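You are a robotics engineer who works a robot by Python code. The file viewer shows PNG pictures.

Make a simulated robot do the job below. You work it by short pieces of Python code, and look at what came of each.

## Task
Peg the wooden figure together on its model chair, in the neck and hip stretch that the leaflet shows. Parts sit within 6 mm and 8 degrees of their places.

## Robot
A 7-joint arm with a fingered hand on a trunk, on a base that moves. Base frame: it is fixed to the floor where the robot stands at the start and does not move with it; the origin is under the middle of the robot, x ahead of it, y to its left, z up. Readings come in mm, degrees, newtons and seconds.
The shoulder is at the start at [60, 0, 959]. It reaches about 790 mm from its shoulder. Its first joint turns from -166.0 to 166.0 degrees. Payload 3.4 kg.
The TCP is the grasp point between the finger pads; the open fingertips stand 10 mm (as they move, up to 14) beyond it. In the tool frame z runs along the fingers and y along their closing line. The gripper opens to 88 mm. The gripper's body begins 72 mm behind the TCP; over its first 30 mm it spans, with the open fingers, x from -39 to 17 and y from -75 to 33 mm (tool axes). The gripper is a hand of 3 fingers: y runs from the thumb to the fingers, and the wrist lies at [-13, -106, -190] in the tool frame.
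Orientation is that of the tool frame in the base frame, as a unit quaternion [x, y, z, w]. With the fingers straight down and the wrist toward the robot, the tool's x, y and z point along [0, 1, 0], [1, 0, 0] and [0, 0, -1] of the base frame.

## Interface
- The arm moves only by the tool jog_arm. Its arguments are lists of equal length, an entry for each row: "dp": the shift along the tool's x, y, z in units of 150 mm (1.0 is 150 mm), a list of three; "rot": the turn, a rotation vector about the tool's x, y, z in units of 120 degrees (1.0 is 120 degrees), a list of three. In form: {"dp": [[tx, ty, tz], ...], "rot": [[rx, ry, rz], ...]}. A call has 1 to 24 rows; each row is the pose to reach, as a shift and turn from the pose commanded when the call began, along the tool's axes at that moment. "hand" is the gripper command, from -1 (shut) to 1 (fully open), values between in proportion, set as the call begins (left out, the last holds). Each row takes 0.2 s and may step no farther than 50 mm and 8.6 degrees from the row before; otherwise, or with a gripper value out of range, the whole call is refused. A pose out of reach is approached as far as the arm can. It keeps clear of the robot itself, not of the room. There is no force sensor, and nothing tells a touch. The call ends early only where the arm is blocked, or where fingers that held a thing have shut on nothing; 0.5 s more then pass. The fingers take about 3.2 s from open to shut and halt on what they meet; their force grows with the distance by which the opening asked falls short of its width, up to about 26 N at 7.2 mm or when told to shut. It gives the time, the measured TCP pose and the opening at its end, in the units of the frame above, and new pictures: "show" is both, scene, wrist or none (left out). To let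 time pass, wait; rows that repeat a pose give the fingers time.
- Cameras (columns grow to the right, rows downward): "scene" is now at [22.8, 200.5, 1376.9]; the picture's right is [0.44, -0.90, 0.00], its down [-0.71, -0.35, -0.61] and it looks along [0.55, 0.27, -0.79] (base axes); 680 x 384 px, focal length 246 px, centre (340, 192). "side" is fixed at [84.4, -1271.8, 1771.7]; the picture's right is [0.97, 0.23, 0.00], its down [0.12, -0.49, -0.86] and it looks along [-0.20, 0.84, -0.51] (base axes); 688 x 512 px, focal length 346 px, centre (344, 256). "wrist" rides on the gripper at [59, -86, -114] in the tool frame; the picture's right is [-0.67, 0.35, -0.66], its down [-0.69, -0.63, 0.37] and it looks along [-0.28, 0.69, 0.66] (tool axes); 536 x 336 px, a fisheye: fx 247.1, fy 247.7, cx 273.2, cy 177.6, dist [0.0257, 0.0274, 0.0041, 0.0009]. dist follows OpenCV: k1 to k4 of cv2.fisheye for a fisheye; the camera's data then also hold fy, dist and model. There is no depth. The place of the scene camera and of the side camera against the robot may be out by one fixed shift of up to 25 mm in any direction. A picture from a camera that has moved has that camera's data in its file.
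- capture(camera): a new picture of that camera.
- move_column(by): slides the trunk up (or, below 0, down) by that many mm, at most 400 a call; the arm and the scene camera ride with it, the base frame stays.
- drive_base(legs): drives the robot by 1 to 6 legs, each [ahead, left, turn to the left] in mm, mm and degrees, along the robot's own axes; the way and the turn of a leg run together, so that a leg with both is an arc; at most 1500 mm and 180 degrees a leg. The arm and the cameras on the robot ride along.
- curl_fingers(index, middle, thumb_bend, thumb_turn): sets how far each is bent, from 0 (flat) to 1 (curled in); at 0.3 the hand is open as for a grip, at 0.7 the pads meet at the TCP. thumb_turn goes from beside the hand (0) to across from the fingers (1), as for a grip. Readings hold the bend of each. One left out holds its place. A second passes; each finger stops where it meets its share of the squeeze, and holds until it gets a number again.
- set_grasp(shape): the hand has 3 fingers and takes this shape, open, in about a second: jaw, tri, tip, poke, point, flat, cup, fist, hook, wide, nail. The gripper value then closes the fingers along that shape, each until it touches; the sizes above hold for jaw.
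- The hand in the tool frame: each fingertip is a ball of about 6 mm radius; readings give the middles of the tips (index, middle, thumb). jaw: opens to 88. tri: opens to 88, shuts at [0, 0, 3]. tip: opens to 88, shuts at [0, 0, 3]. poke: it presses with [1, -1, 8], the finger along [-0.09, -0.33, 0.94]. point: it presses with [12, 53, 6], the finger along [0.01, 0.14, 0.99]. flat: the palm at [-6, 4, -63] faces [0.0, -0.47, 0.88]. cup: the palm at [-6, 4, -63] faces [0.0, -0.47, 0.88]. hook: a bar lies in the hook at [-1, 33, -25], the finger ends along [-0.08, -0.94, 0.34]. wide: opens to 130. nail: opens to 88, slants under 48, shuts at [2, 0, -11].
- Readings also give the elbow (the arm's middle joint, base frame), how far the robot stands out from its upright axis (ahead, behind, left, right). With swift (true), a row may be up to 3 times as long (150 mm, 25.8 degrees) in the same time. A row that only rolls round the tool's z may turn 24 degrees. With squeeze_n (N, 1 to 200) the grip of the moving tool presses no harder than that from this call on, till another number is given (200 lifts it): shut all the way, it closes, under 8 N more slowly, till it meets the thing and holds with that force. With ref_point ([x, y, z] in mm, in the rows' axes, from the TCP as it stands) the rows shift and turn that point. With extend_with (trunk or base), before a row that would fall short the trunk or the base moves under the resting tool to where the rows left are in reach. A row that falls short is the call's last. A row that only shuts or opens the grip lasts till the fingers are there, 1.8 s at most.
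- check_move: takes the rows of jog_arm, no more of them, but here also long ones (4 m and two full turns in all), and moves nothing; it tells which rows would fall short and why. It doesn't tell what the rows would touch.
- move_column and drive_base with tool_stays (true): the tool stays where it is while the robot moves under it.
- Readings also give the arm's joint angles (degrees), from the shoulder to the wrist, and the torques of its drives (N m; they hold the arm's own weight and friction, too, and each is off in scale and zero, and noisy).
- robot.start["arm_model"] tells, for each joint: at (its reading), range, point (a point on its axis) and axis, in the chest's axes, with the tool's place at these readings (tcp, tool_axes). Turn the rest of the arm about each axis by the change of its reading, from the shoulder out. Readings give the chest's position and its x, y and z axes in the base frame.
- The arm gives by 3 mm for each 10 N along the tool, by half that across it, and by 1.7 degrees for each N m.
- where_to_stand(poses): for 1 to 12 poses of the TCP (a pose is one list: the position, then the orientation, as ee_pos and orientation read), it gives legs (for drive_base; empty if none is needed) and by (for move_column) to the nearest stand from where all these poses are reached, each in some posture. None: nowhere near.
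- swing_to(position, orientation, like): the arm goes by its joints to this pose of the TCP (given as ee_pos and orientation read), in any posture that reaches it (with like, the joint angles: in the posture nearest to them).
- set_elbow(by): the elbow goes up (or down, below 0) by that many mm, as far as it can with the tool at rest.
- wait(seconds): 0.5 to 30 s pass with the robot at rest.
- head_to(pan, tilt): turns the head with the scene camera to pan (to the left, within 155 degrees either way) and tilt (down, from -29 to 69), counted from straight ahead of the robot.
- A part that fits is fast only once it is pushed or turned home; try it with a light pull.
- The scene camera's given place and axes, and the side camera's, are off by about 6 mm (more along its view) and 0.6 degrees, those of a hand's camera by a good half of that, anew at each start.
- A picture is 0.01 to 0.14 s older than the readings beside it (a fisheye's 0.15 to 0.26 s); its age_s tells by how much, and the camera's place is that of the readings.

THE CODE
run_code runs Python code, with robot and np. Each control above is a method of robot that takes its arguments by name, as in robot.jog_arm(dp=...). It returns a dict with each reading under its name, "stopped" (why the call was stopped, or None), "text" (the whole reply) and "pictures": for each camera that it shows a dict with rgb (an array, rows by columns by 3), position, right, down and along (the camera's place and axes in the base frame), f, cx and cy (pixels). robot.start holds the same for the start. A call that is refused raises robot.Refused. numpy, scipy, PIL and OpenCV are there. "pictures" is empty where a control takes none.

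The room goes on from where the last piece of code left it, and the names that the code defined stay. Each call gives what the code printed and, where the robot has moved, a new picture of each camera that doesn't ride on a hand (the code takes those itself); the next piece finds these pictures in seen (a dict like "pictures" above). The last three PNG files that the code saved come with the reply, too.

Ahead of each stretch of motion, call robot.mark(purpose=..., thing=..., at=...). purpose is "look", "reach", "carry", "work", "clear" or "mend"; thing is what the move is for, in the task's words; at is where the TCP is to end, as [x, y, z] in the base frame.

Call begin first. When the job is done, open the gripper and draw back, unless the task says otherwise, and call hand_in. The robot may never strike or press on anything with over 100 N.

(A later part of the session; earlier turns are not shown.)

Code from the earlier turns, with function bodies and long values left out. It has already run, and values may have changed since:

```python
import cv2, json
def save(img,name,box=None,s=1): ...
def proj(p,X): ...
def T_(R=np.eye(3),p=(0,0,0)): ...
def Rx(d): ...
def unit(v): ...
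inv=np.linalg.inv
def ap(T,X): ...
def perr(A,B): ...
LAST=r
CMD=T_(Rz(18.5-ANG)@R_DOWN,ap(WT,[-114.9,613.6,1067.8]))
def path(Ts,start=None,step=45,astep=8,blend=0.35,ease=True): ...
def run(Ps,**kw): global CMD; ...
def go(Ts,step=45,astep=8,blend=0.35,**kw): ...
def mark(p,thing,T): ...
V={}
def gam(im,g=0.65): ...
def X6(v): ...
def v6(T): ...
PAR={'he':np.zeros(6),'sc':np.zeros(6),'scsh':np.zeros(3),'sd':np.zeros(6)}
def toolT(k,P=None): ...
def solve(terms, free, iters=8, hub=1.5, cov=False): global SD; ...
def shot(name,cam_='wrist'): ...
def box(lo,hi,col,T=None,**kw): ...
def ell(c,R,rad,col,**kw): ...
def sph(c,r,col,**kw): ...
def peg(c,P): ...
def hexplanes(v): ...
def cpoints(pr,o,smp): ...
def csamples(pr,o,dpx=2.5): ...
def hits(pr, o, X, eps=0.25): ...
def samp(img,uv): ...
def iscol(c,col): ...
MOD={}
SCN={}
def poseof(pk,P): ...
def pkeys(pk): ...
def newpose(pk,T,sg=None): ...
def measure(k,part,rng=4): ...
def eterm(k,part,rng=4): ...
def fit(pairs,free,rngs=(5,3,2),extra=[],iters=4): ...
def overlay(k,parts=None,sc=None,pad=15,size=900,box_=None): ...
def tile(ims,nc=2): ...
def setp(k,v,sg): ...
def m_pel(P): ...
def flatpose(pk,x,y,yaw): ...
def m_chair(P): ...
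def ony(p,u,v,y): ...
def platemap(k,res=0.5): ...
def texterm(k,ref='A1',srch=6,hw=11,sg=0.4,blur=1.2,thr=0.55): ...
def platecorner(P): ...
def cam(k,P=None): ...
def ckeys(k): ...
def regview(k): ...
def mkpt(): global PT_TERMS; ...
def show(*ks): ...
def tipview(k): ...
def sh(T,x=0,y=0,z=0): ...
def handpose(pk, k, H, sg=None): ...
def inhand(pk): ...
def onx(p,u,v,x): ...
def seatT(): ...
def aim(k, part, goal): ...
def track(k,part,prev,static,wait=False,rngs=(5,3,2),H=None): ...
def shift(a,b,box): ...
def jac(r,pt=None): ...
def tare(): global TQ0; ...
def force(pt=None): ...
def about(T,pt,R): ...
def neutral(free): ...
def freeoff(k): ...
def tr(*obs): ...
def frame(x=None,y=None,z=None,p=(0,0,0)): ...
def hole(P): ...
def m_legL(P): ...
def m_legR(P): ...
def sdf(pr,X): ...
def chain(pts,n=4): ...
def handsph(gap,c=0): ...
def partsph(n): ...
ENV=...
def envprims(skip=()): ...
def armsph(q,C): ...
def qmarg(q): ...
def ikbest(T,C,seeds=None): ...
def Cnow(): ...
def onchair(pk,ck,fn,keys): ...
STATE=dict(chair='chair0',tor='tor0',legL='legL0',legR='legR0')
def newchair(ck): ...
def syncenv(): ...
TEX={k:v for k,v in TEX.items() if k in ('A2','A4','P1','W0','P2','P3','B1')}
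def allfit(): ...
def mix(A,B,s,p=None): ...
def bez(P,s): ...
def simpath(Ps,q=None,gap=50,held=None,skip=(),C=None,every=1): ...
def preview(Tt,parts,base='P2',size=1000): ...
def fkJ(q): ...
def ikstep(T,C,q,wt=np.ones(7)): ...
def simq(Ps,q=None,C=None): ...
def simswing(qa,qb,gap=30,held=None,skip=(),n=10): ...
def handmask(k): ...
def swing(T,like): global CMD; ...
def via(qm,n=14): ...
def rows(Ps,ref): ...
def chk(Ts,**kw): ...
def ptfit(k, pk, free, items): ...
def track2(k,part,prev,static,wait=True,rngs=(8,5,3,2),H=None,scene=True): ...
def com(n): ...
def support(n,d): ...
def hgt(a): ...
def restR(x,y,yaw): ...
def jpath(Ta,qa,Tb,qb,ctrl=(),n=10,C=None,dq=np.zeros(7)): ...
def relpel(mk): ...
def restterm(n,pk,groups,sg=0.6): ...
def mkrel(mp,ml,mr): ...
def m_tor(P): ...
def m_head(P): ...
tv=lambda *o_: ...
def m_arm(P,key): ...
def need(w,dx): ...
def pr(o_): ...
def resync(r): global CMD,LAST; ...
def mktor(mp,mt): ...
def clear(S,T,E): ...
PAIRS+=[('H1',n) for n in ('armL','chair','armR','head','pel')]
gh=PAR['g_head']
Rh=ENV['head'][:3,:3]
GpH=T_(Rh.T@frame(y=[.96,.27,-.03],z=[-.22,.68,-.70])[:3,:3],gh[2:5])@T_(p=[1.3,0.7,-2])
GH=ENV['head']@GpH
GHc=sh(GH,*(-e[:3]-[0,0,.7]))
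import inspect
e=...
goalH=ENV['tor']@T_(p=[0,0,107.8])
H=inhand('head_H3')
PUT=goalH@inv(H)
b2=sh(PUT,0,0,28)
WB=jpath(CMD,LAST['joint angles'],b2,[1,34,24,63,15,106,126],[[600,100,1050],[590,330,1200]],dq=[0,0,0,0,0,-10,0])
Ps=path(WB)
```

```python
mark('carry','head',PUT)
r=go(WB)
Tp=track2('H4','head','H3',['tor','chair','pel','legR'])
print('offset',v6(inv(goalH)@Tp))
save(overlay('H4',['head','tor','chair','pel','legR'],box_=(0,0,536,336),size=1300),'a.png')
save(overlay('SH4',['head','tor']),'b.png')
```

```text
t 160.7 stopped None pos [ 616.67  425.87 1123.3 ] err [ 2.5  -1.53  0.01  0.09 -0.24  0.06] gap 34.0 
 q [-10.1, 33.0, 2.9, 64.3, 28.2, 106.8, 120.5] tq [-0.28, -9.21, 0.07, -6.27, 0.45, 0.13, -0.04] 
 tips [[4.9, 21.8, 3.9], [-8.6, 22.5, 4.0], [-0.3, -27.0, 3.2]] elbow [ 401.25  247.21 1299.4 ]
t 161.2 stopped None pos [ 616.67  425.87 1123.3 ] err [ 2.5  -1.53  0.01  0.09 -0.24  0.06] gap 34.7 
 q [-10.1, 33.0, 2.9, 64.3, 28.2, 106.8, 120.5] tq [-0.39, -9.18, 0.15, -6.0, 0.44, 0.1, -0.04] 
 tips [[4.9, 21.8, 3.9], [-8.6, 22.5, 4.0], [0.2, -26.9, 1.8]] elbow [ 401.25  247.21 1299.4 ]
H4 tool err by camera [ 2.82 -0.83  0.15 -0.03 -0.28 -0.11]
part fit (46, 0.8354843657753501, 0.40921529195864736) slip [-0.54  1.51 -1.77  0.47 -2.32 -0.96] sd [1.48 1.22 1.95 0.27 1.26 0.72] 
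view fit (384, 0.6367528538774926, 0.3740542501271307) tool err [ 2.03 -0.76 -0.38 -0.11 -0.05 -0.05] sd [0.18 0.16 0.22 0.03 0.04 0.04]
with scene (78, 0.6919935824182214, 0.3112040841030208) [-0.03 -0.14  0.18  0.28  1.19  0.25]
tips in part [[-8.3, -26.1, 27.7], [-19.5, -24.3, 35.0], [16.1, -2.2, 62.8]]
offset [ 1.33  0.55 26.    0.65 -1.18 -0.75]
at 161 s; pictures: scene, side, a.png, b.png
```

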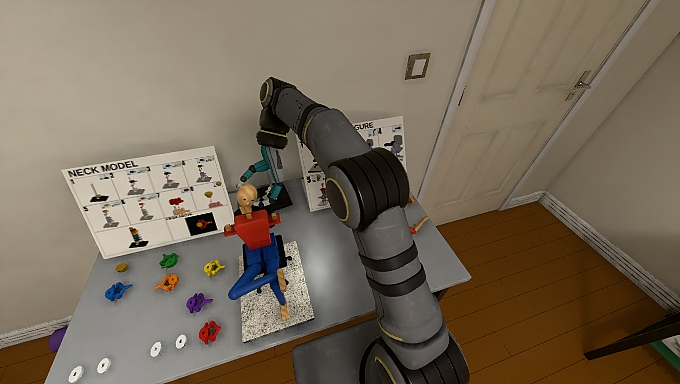

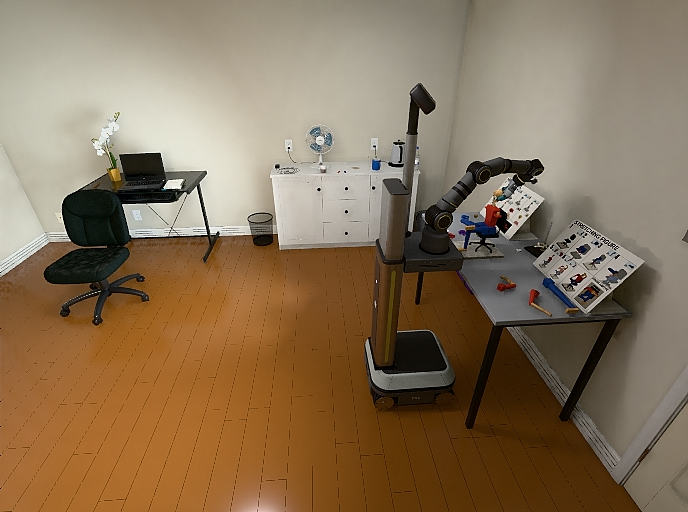

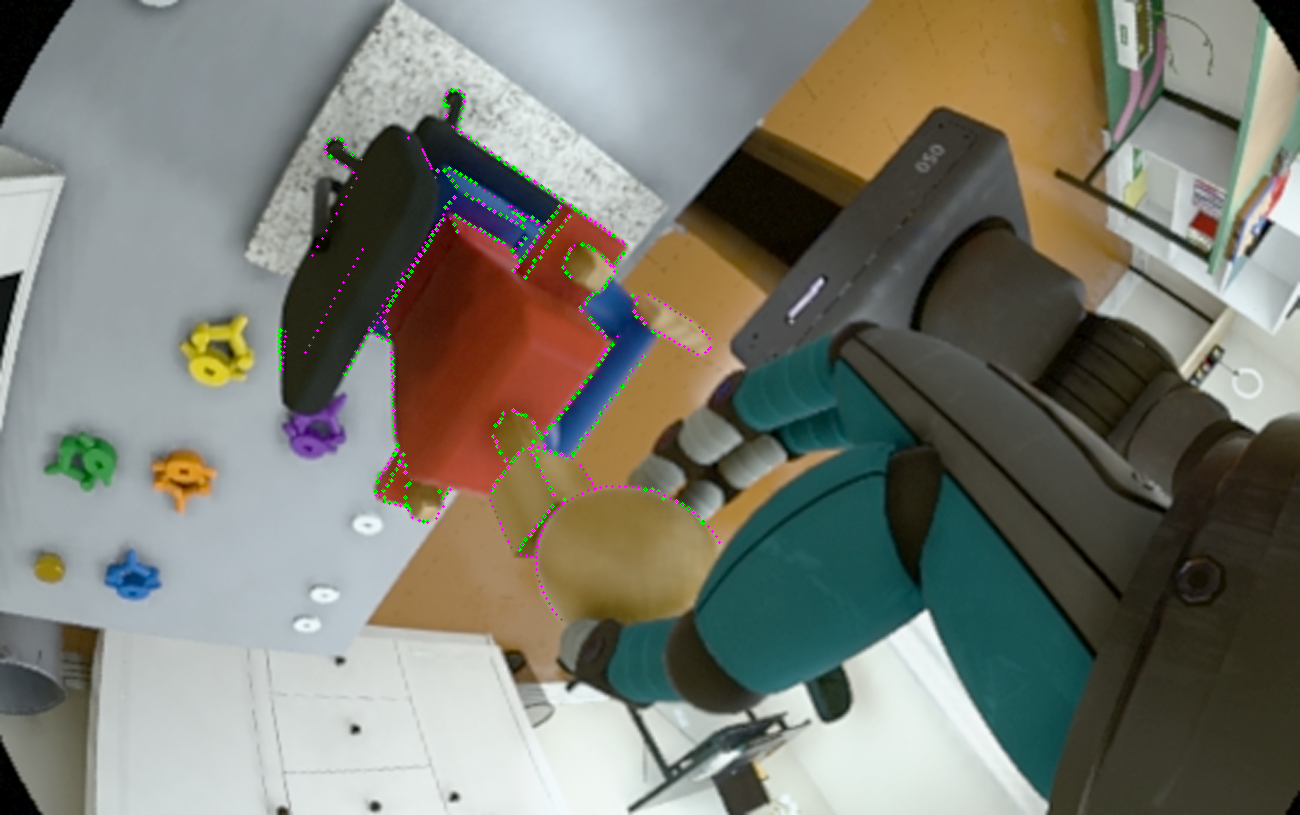

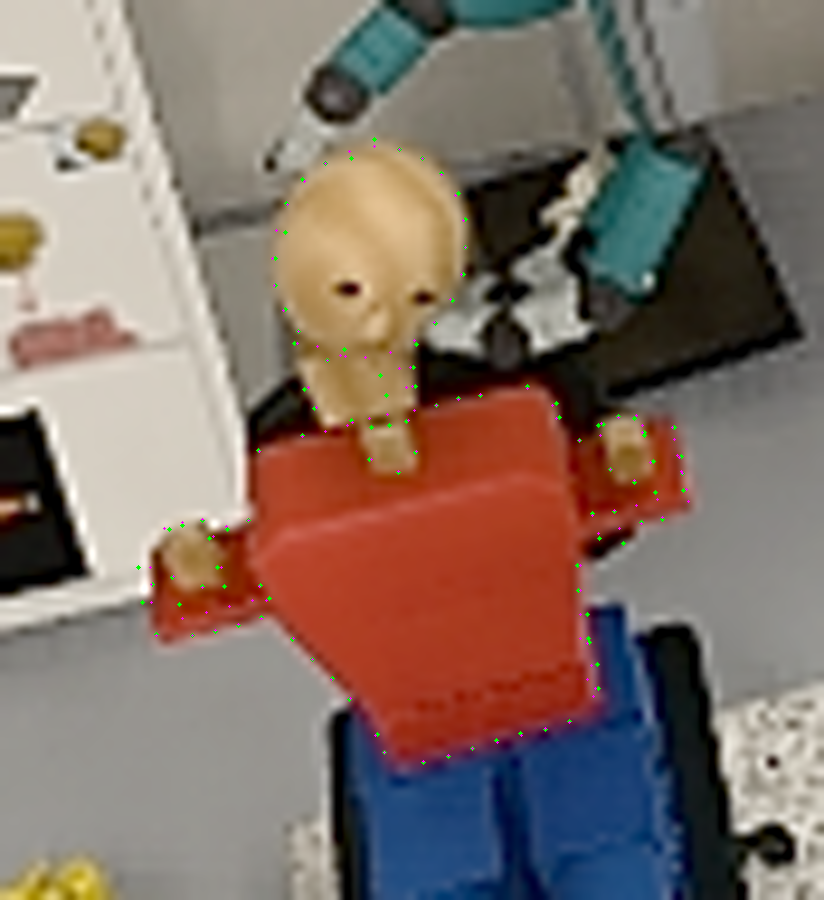

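```python
T1=aim('H4','head',goalH@T_(p=[0,0,18.5]))
print(v6(inv(CMD)@T1)); 
if chk([T1]):
    r=go([T1],step=6)
    Tp=track2('H5','head','H4',['tor','chair','pel','legR'])
    print('offset',v6(inv(goalH)@Tp))
    save(overlay('H5',['head','tor'],box_=(170,130,320,280),size=1000),'a.png')
    save(overlay('SH5',['head','tor']),'b.png')
    save(gam(V['H5']['rgb']),'c.png',(170,130,320,280),7)
```

```text
[ 4.04  4.92  3.6  -1.13 -0.71  0.75]
1 rows: every row is in reach
t 162.1 stopped None pos [ 617.1   426.89 1116.8 ] err [ 3.11 -0.51  0.81 -0.11 -0.25 -0.01] gap 34.7 
 q [-10.4, 34.5, 3.0, 63.2, 27.6, 107.7, 120.6] tq [-0.62, -8.86, 0.29, -5.84, 0.33, 0.13, -0.11] 
 tips [[4.9, 21.8, 3.9], [-8.6, 22.5, 4.0], [0.2, -26.9, 1.8]] elbow [ 404.28  250.44 1294.1 ]
t 162.6 stopped None pos [ 616.91  426.95 1116.5 ] err [ 2.92 -0.45  0.51 -0.11 -0.25 -0.01] gap 34.7 
 q [-10.4, 34.5, 3.0, 63.3, 27.6, 107.7, 120.6] tq [-0.37, -9.4, 0.25, -6.05, 0.44, 0.16, -0.04] 
 tips [[5.2, 21.7, 3.4], [-8.7, 22.0, 3.4], [1.3, -27.7, 3.3]] elbow [ 404.28  250.44 1294.1 ]
H5 tool err by camera [ 1.69  0.98 -1.42 -0.14 -0.31 -0.09]
part fit (47, 0.8203602518115556, 0.5170346153399562) slip [-0.26  0.6  -0.72 -0.01 -2.31 -0.64] sd [1.43 1.14 1.84 0.27 1.29 0.73] 
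view fit (366, 0.6566734356041162, 0.36014543372022434) tool err [ 1.63 -0.08 -0.08 -0.19 -0.03  0.01] sd [0.18 0.16 0.22 0.03 0.04 0.04]
with scene (77, 0.7502023915625562, 0.35603079771834323) [ 0.73 -0.64  1.23  0.31  2.48  0.17]
tips in part [[-8.2, -26.4, 27.4], [-19.5, -24.5, 35.2], [16.5, -0.2, 61.4]]
offset [ 0.01  0.59 19.31  0.22  0.18 -0.4 ]
at 163 s; pictures: scene, side, a.png, b.png, c.png
```

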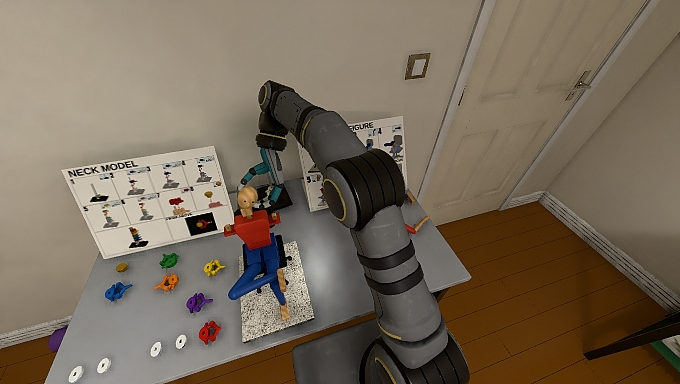

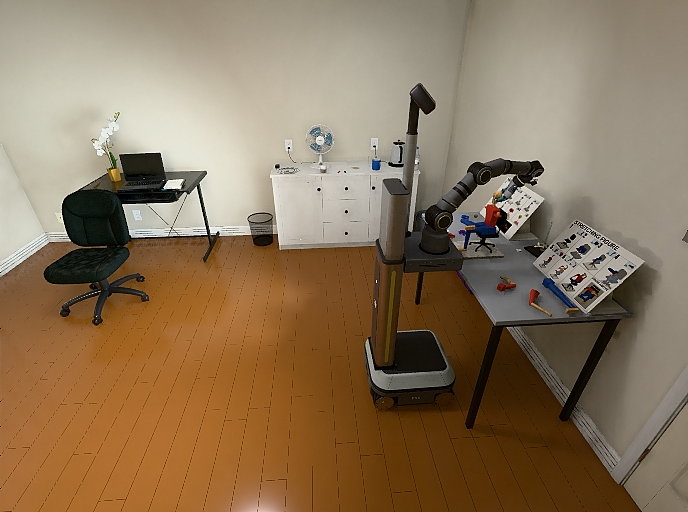

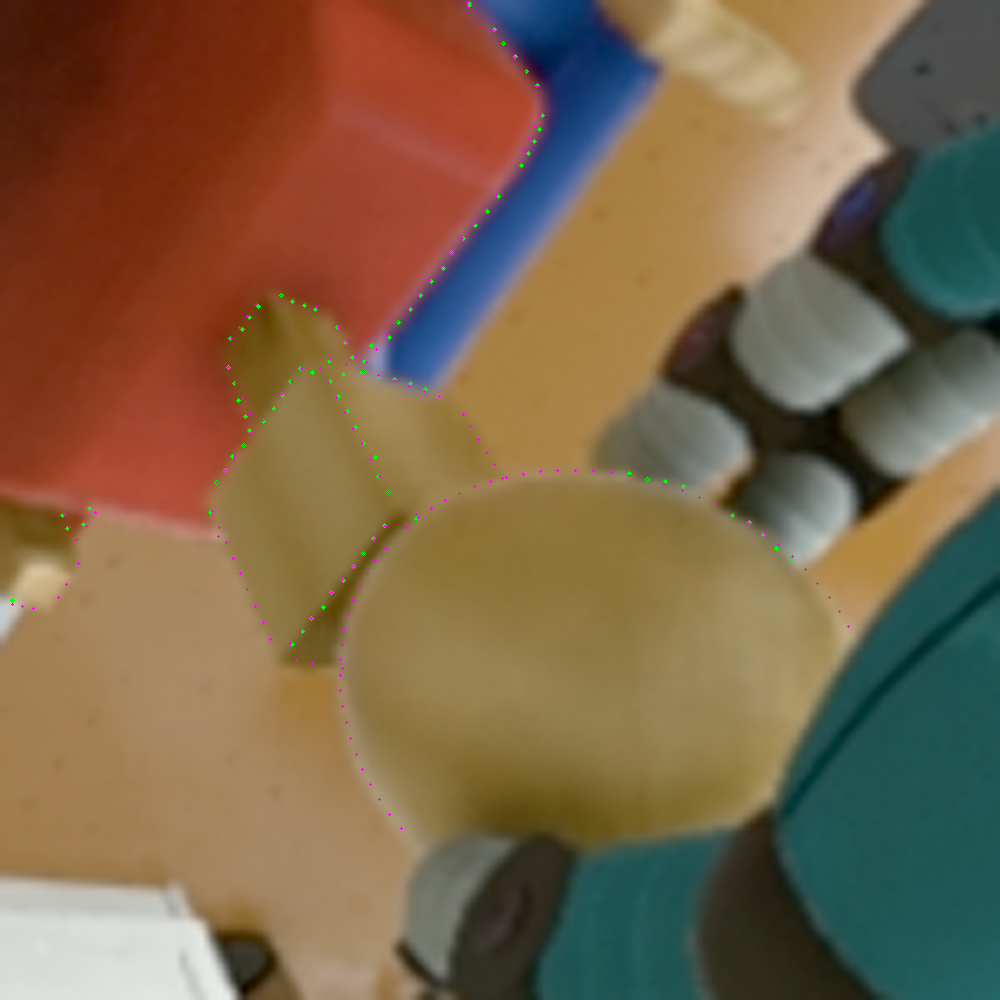

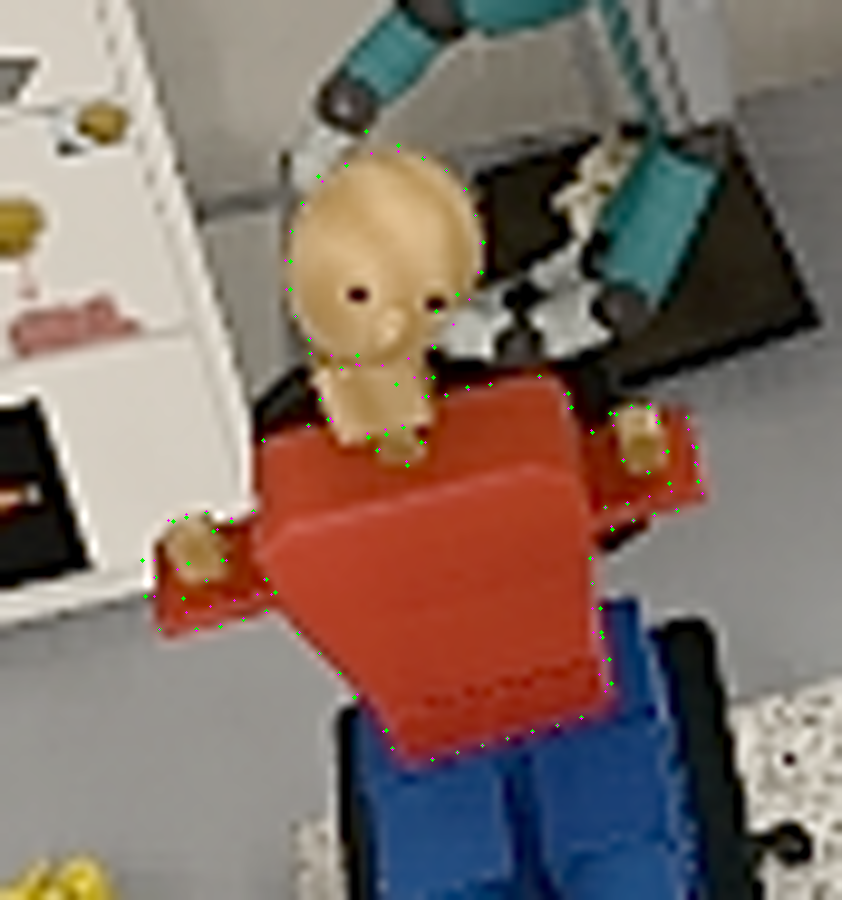

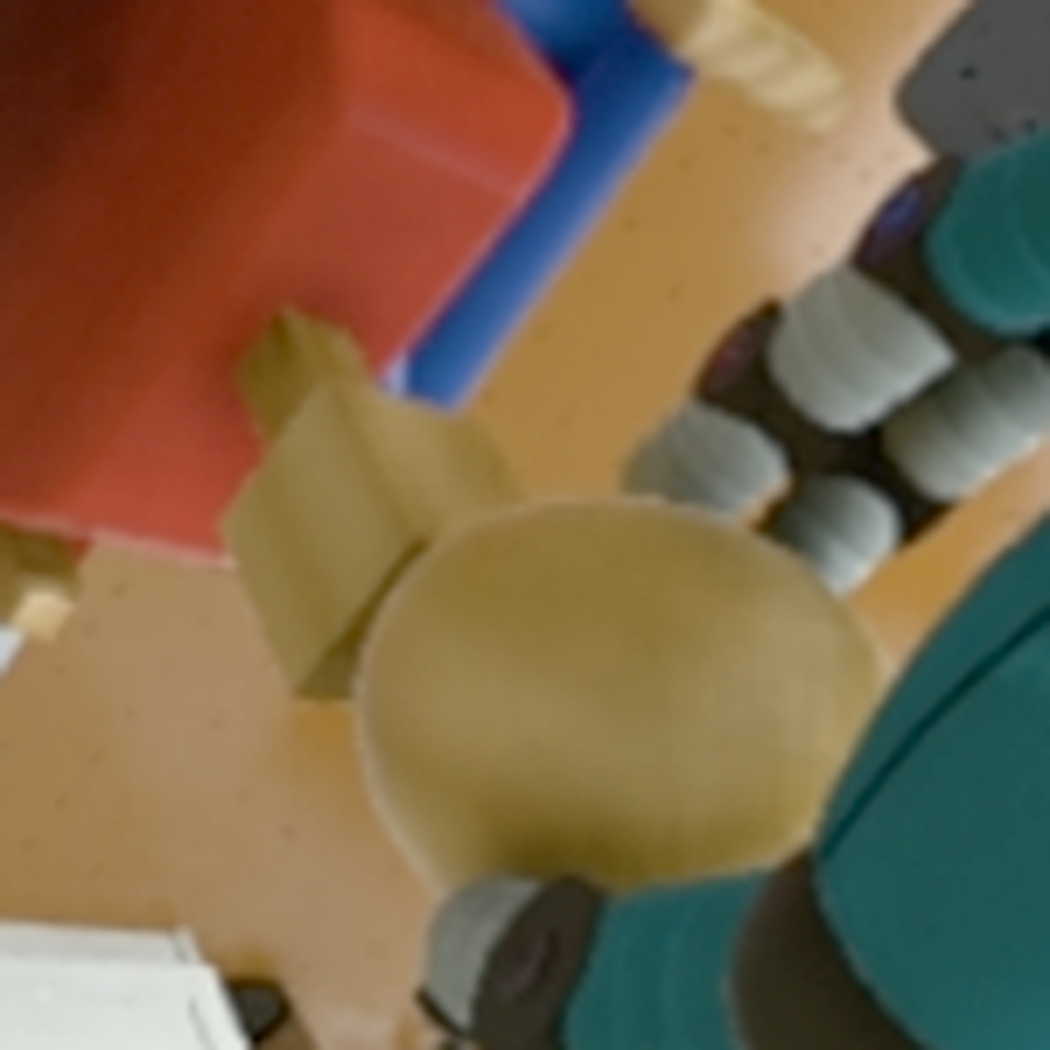

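```python
mark('work','head',PUT)
Tc=sh(CMD,0.1,-0.6,0)
r=run([sh(Tc,0,0,-2),sh(Tc,0,0,-4.5),sh(Tc,0,0,-7),sh(Tc,0,0,-9.5)])
Tp=track2('H6','head','H5',['tor','chair','pel','legR'])
print('offset',v6(inv(goalH)@Tp))
save(overlay('H6',['head','tor'],box_=(170,130,320,280),size=1000),'a.png')
save(overlay('SH6',['head','tor']),'b.png')
```

```text
t 164.0 stopped None pos [ 615.3   426.52 1107.1 ] err [ 1.22 -0.28  0.61 -0.11 -0.25 -0.01] gap 34.0 
 q [-10.5, 34.2, 2.9, 65.4, 27.4, 106.1, 119.7] tq [-0.76, -8.34, 0.27, -6.05, 0.37, -0.07, 0.01] 
 tips [[5.5, 19.9, 3.0], [-10.1, 22.8, 1.7], [1.4, -25.6, 3.5]] elbow [ 401.71  248.64 1293.4 ]
t 164.5 stopped None pos [ 615.33  426.61 1107.  ] err [ 1.25 -0.19  0.51 -0.24 -0.3  -0.02] gap 34.0 
 q [-10.5, 34.2, 2.9, 65.4, 27.4, 106.1, 119.7] tq [-0.61, -8.98, 0.1, -6.07, 0.44, -0.03, -0.03] 
 tips [[5.5, 19.9, 3.0], [-10.1, 22.8, 1.7], [1.4, -25.6, 3.5]] elbow [ 401.71  248.64 1293.4 ]
H6 tool err by camera [-0.35 -1.18  0.08 -0.09 -0.34 -0.04]
part fit (50, 0.5278446161699831, 0.26802450540299433) slip [ 3.9   1.9   4.59  2.77 -9.54 -1.74] sd [1.22 1.04 1.62 0.28 1.39 0.76] 
view fit (387, 0.7556293251368392, 0.3452506421489323) tool err [-1.91 -0.41  0.63 -0.13 -0.28 -0.15] sd [0.17 0.15 0.21 0.03 0.04 0.04]
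with scene (79, 0.6709518892209776, 0.3427250145162584) [ 1.27 -0.76  1.28  0.01  1.19  0.03]
tips in part [[-7.5, -26.0, 25.2], [-20.1, -26.2, 35.0], [18.2, 0.8, 51.8]]
offset [ 1.75  0.75 16.56  3.03 -8.43 -2.26]
at 165 s; pictures: scene, side, a.png, b.png
```

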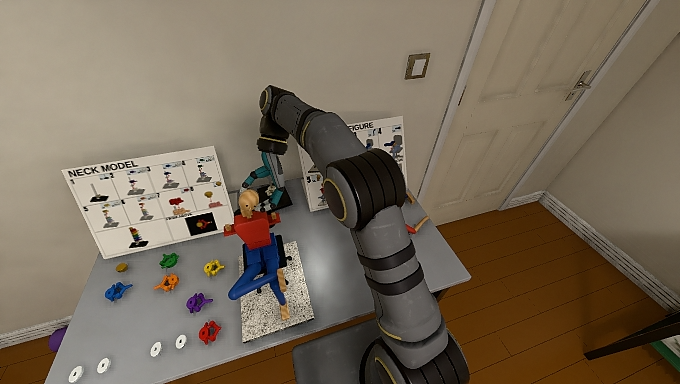

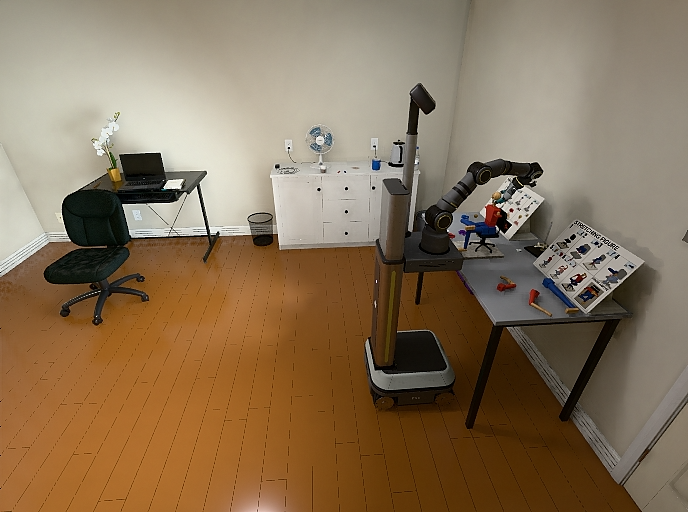

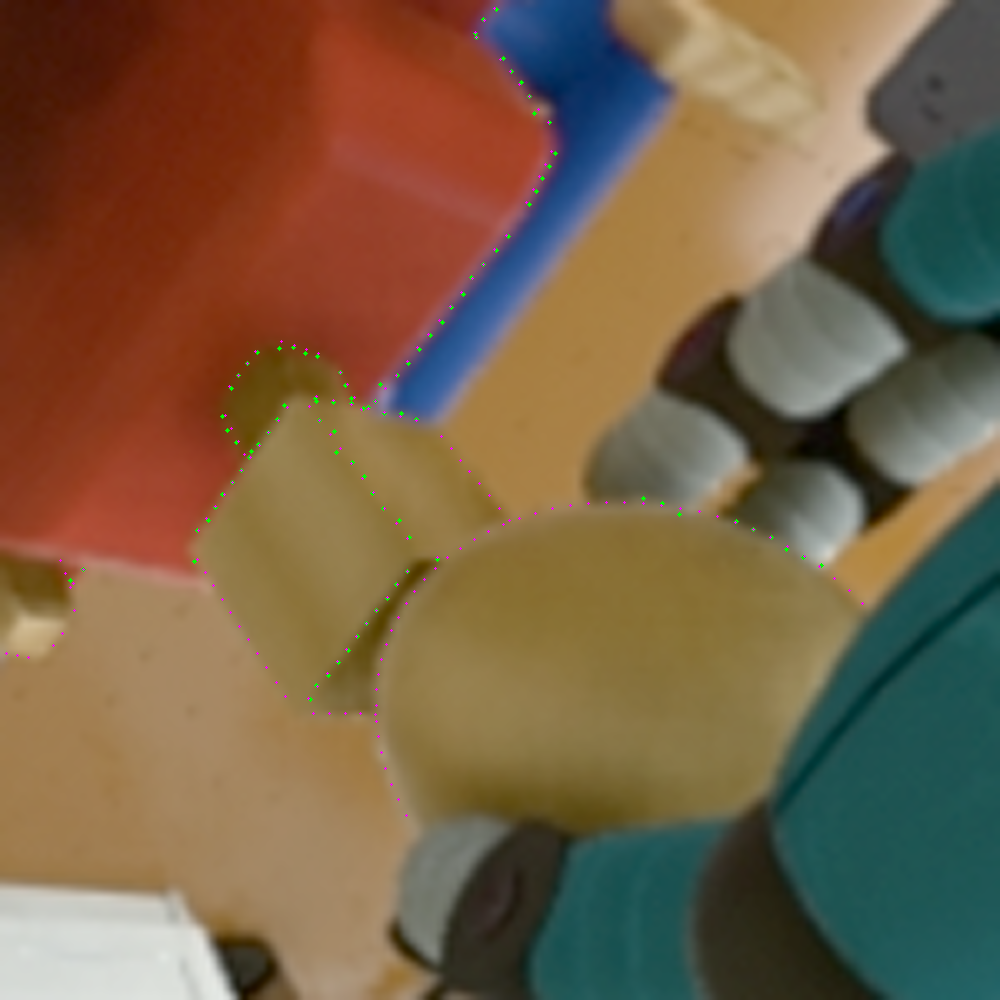

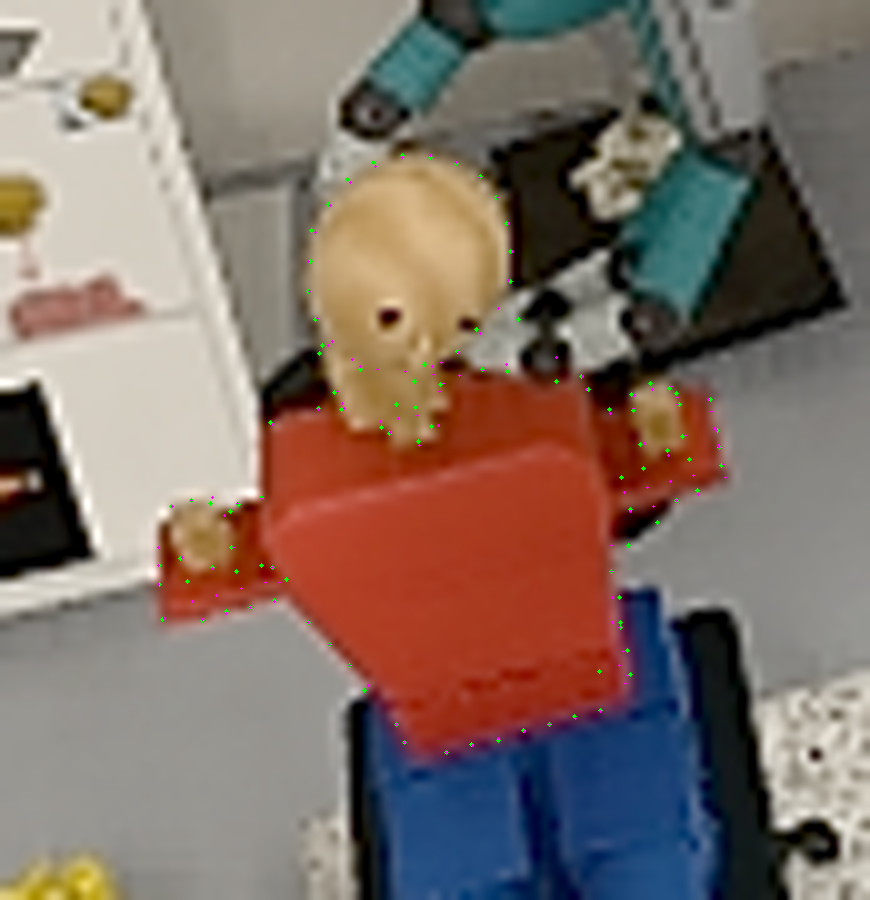

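```python
print(PAR['g_tor2'],PAR['g_tor3'],[ (k,PAR[k]) for k in PAR if k.startswith('g_p') or k.startswith('g_ho')])
print([p for p in PAIRS if p[1]=='head'])
# average more pictures (free)
def avgshot(k,cam_='wrist',n=8):
    ims=[V[k]['rgb'].astype(np.float32)]+[robot.capture(camera=cam_)['pictures'][cam_]['rgb'].astype(np.float32) for _ in range(n)]
    print(k,'noise',np.std(ims[1]-ims[2]).round(2),np.std(ims[0]-ims[2]).round(2))
    V[k]['f32']=np.mean(ims,0); V[k]['rgb']=np.clip(V[k]['f32']+.5,0,255).astype(np.uint8)
avgshot('H6'); avgshot('SH6','scene')
for k in ['H4','H5','H6']:
    newpose('tor_'+k,ENV['tor'],[1,1,.3,2,2,2]); SCN[k]['tor']=SCN['S'+k]['tor']='tor_'+k
    TEX[k]=texterm(k)
    pr=[(kk,n) for kk in (k,'S'+k) for n in ['head','tor','chair','pel','legR']]
    r_=fit(pr,['v_'+k,'v_S'+k,'tor_'+k,'h_head_'+k],(3,2),[TEX[k]])
    Tt=poseof('tor_'+k,PAR); Th=poseof('head_'+k,PAR)
    print(k,r_,'tor',PAR['tor_'+k],'tool',perr(toolT(k),V[k]['cmd']),'\n   head rel',v6(inv(Tt@T_(p=[0,0,107.8]))@Th),SD['h_head_'+k],'vS',PAR['v_S'+k])
save(np.hstack([gam(V[k]['rgb'])[150:250,185:275] for k in ['H4','H5','H6']]),'a.png',None,6)
save(np.hstack([gam(V[k]['rgb'])[178:240,220:285] for k in ['SH4','SH5','SH6']]),'b.png',None,8)
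```

```text
[13.48 67.39 74.17 81.94 55.01 -0.02  0.01] [-0.  0.  0.] [('g_peg', array([ 9.87, 15.67,  2.23,  0.75])), ('g_pel', array([19.97, 39.76, 39.54, 39.59,  5.8 , 39.94, 21.04])), ('g_pel2', array([ 0.35, -0.  ])), ('g_plate', array([-186.02,   72.2 ,   94.32,   15.75,   -0.25])), ('g_hole', array([5.26]))]
[('A2', 'head'), ('A2b', 'head'), ('R1', 'head'), ('R2', 'head'), ('R3', 'head'), ('L13', 'head'), ('L4', 'head'), ('A4', 'head'), ('S0', 'head'), ('S2', 'head'), ('D0', 'head'), ('SL4', 'head'), ('H1', 'head')]
H6 noise 2.99 2.84
SH6 noise 1.08 0.92
H4 (650, 0.658002358871252, 0.3023122853591469) tor [ 0.24 -0.68 -0.09 -0.34 -0.12  0.26] tool [ 2.   -0.91 -0.74 -0.1  -0.03 -0.06] 
   head rel [ 1.39  0.27 25.87  1.1  -1.03 -1.19] [0.4  0.28 0.39 0.25 0.56 0.7 ] vS [-0.08 -0.21  0.34 -0.   -0.    0.01]
H5 (635, 0.6201116020736762, 0.30343959973684453) tor [ 0.31 -0.94 -0.01 -0.36 -0.17  0.29] tool [ 1.61 -0.56 -0.31 -0.11 -0.01  0.02] 
   head rel [ 0.14  0.18 19.34  0.64  0.66 -0.73] [0.4  0.27 0.4  0.24 0.57 0.67] vS [ 0.07 -0.22  0.6  -0.01  0.    0.04]
H6 (654, 0.6473656294872118, 0.2972068167310956) tor [ 0.73 -0.58  0.03 -0.5   0.33  0.59] tool [-0.54 -0.18  0.21 -0.15  0.01 -0.01] 
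   head rel [ 1.27  0.48 15.94  3.48 -8.47 -2.68] [0.4  0.27 0.37 0.27 0.58 0.7 ] vS [ 0.09  0.02  0.69 -0.   -0.01  0.04]
at 165 s; pictures: a.png, b.png
```

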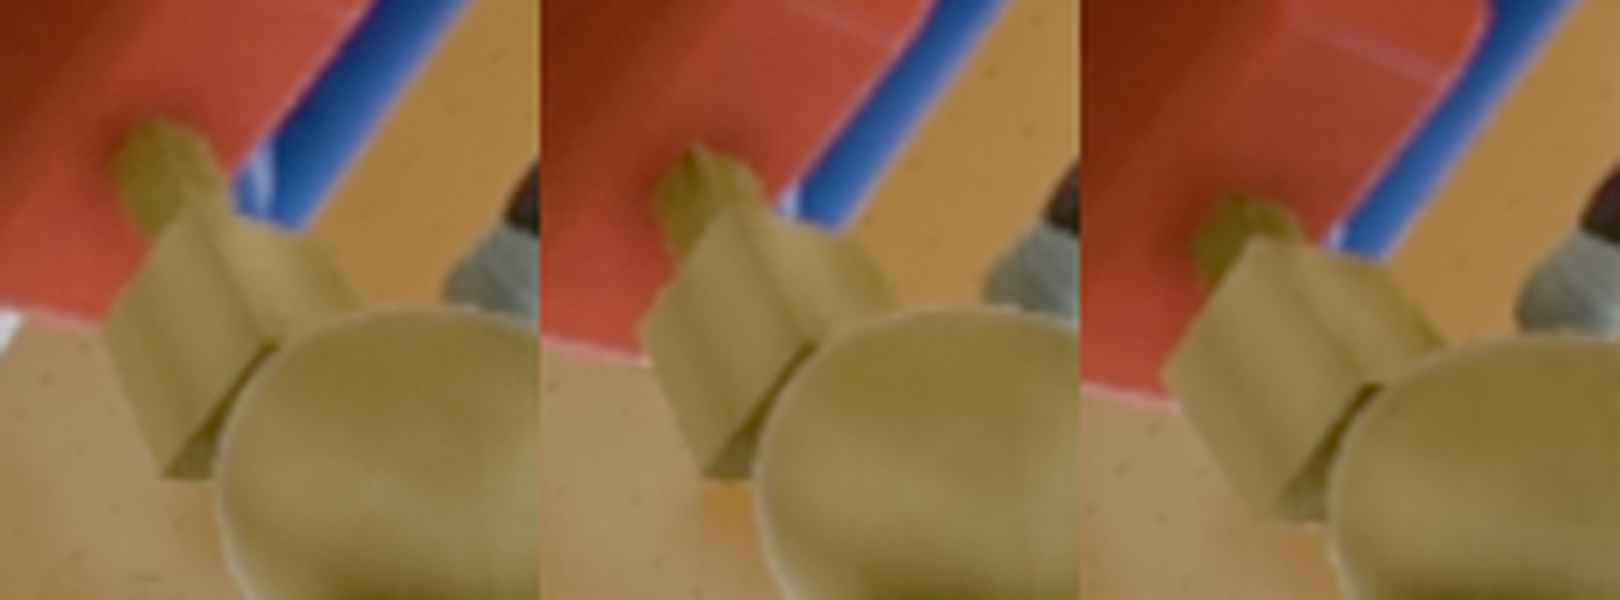

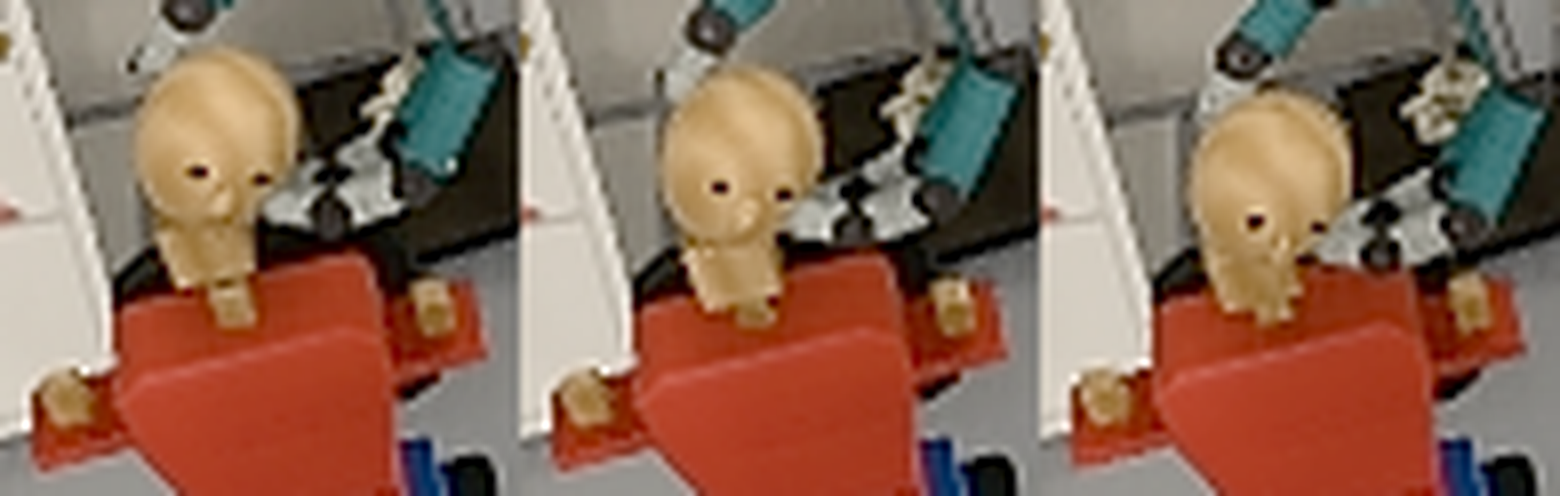

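```python
g_old=PAR['g_head'].copy()
pr=[p for p in PAIRS if p[1]=='head']+[(k,'head') for k in ['H2','H4','H5','H6','SH4','SH5','SH6'] if k in SCN and 'head' in SCN[k]]
fr=['g_head','head0']+['h_head_'+k for k in ['H4','H5','H6']]
print(SCN['H2'].get('head'))
print(fit(pr,fr,(2,2)),PAR['g_head'],SD['g_head'])
for k in ['H4','H5','H6']:
    Tt=poseof('tor_'+k,PAR); Th=poseof('head_'+k,PAR); print(k,v6(inv(Tt@T_(p=[0,0,107.8]))@Th), ap(Tt,[0,0,123.4]).round(2))
print(ap(goalH,[0,0,15.6]).round(2))
o=cam('H6')['position']; print('view dir',unit(goalH[:3,3]+[0,0,16]-o),np.linalg.norm(goalH[:3,3]+[0,0,16]-o))
T1=aim('H6','head',goalH@T_(p=[0,0,22])); print(np.round(T1,2)); chk([sh(CMD,0,0,3),T1]); chk([T1,sh(T1,0,0,-25)]); print(simq(path([T1,sh(T1,0,0,-25)],step=5,astep=2)))
save(np.hstack([overlay(k,['head','tor'],box_=(190,155,260,235),size=700) for k in ['H4','H5','H6']]),'a.png')
```

```text
head0
(788, 0.7562990982606228, 0.3303280257410658) [ 10.7   23.62  -1.51 -11.51  46.91  22.83  20.78  26.67  27.39] [0.05 0.24 0.41 0.29 0.17 0.21 0.05 0.15 0.75]
H4 [ 1.12  0.49 25.7   1.51 -0.54 -1.02] [ 614.15  444.31 1066.2 ]
H5 [-0.18  0.33 19.11  0.97  0.8  -0.48] [ 614.12  444.09 1066.27]
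H6 [ 1.06  0.69 15.93  4.05 -7.89 -2.71] [ 615.61  444.82 1066.3 ]
[ 614.18  444.26 1066.29]
view dir [-0.65  0.43 -0.63] 178.55948752878965
[[   0.72   -0.61   -0.32  617.6 ]
 [  -0.14   -0.59    0.8   428.19]
 [  -0.68   -0.53   -0.51 1113.75]
 [   0.      0.      0.      1.  ]]
3 rows: every row is in reach
3 rows: every row is in reach
(array([  5.,  49.,  38.,  55.,   7., 111., 136.]), np.float64(0.0), 0.2)
at 165 s; pictures: scene, side, a.png
```

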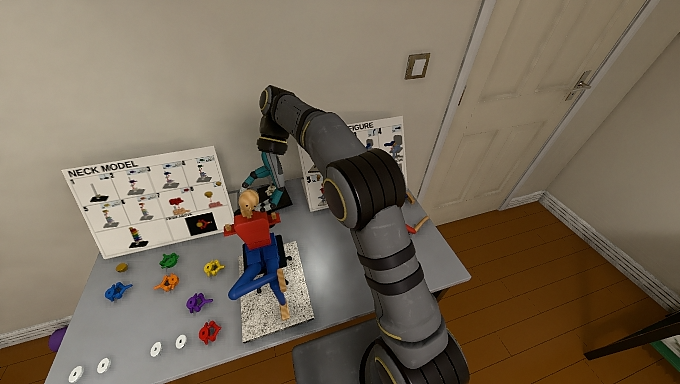

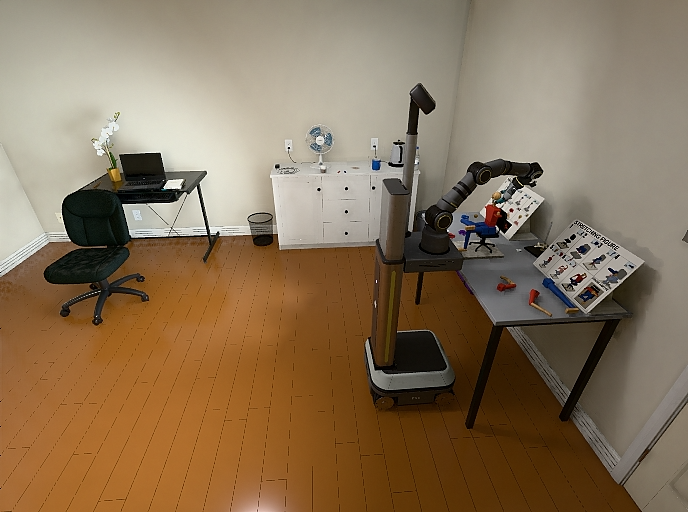

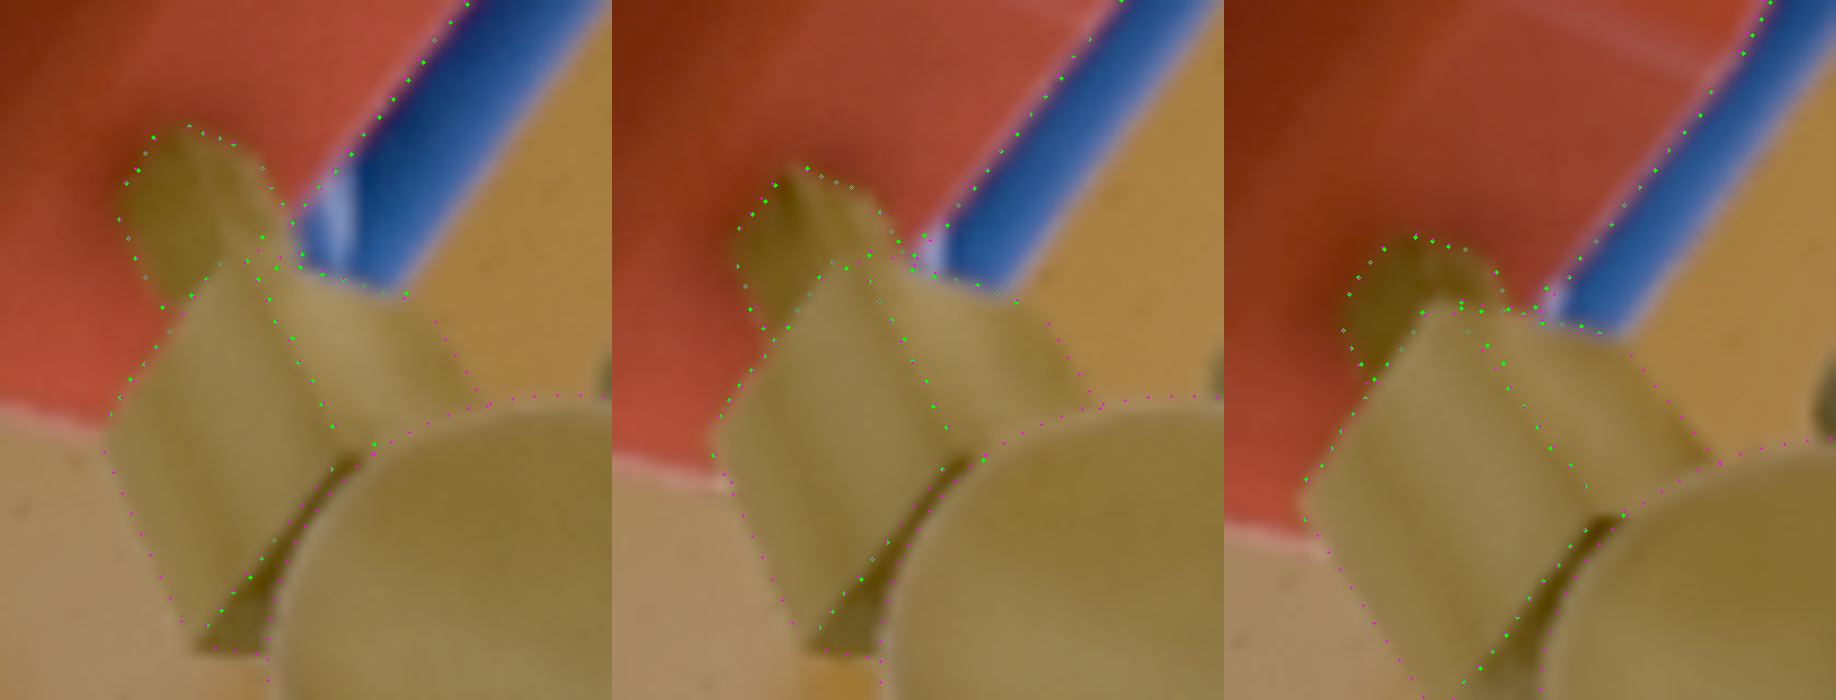

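```python
im=V['H6']['rgb']
for nm,(x,y) in dict(block=(205,205),blockR=(230,195),floorL=(192,215),floorR=(245,185),head=(250,215),peg=(207,186)).items():
    c=im[y,x]; print(nm,c,cv2.cvtColor(c[None,None].astype(np.float32)/255,cv2.COLOR_RGB2HSV)[0,0])
HCOL=['wood']
def m_head(P):
    g=P['g_head']; R=Rx(g[8]); c=g[2:5]; col=HCOL[0]
    return [box([-g[0],-g[0],0],[g[0],g[0],g[1]],col),ell(c,R,g[5:8],col),sph(c+R@[-g[5],0,-3],4,col,nofit=True),hole(P)]
MOD['head']=m_head
_iscol=iscol
def iscol(c,col):
    if col=='wood2':
        r,g,b=c[...,0],c[...,1],c[...,2]; hue=60*(g-b)/(r-b+1e-6)
        return _iscol(c,'wood')&(hue>37)
    return _iscol(c,col)
```

```text
block [102  74  29] [36.99  0.72  0.4 ]
blockR [103  73  26] [36.62  0.75  0.4 ]
floorL [153  79  62] [11.21  0.59  0.6 ]
floorR [130  85  32] [32.45  0.75  0.51]
head [96 68 20] [37.89  0.79  0.38]
peg [61 32  2] [30.51  0.97  0.24]
at 165 s; pictures: none, as the robot has not moved
```

```python
iscol=_iscol; HCOL[0]='any'
print(fit(pr,fr,(2,1.5,1.5)),PAR['g_head'],SD['g_head'])
for k in ['H4','H5','H6']:
    Tt=poseof('tor_'+k,PAR); Th=poseof('head_'+k,PAR); print(k,v6(inv(Tt@T_(p=[0,0,107.8]))@Th),SD['h_head_'+k])
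save(np.hstack([overlay(k,['head','tor'],box_=(190,155,260,235),size=700) for k in ['H4','H5','H6']]),'a.png')
save(np.hstack([overlay(k,['head','tor'],box_=(230,180,270,225),size=700) for k in ['SH4','SH5','SH6']]),'b.png')
# residuals of the neck peg only
for k in ['H4','H5','H6']:
    ms=measure(k,'tor',2)
    for m in ms:
        if m['i']==6:
            pr_=MOD['tor'](PAR)[6]; T=poseof(SCN[k]['tor'],PAR); o=ap(inv(T),cam(k)['position']); X,_=cpoints(pr_,o,m['smp']); u=proj(cam(k),ap(T,X)); e=((m['uv']-u)*m['n']).sum(1)
            A=np.c_[m['n'],np.ones(len(e))]; print(k,len(e),'peg shift px, grow',np.linalg.lstsq(A,e,rcond=None)[0])
```

```text
(997, 0.682319158185305, 0.3474475301502321) [ 10.72  23.46  -1.29 -11.59  47.01  22.72  20.84  26.46  28.92] [0.03 0.16 0.28 0.23 0.15 0.16 0.05 0.14 0.65]
H4 [ 1.3   0.36 25.98  1.07 -0.68 -0.78] [0.28 0.22 0.27 0.38 0.5  0.58]
H5 [-0.25  0.36 19.05  0.31  0.55 -0.49] [0.28 0.21 0.26 0.37 0.5  0.56]
H6 [ 1.05  0.73 15.75  3.65 -8.74 -2.38] [0.31 0.21 0.27 0.37 0.57 0.52]
H4 16 peg shift px, grow [0.1  0.16 0.11]
H5 15 peg shift px, grow [0.13 0.22 0.1 ]
H6 15 peg shift px, grow [ 0.04 -0.12 -0.25]
at 165 s; pictures: a.png, b.png
```

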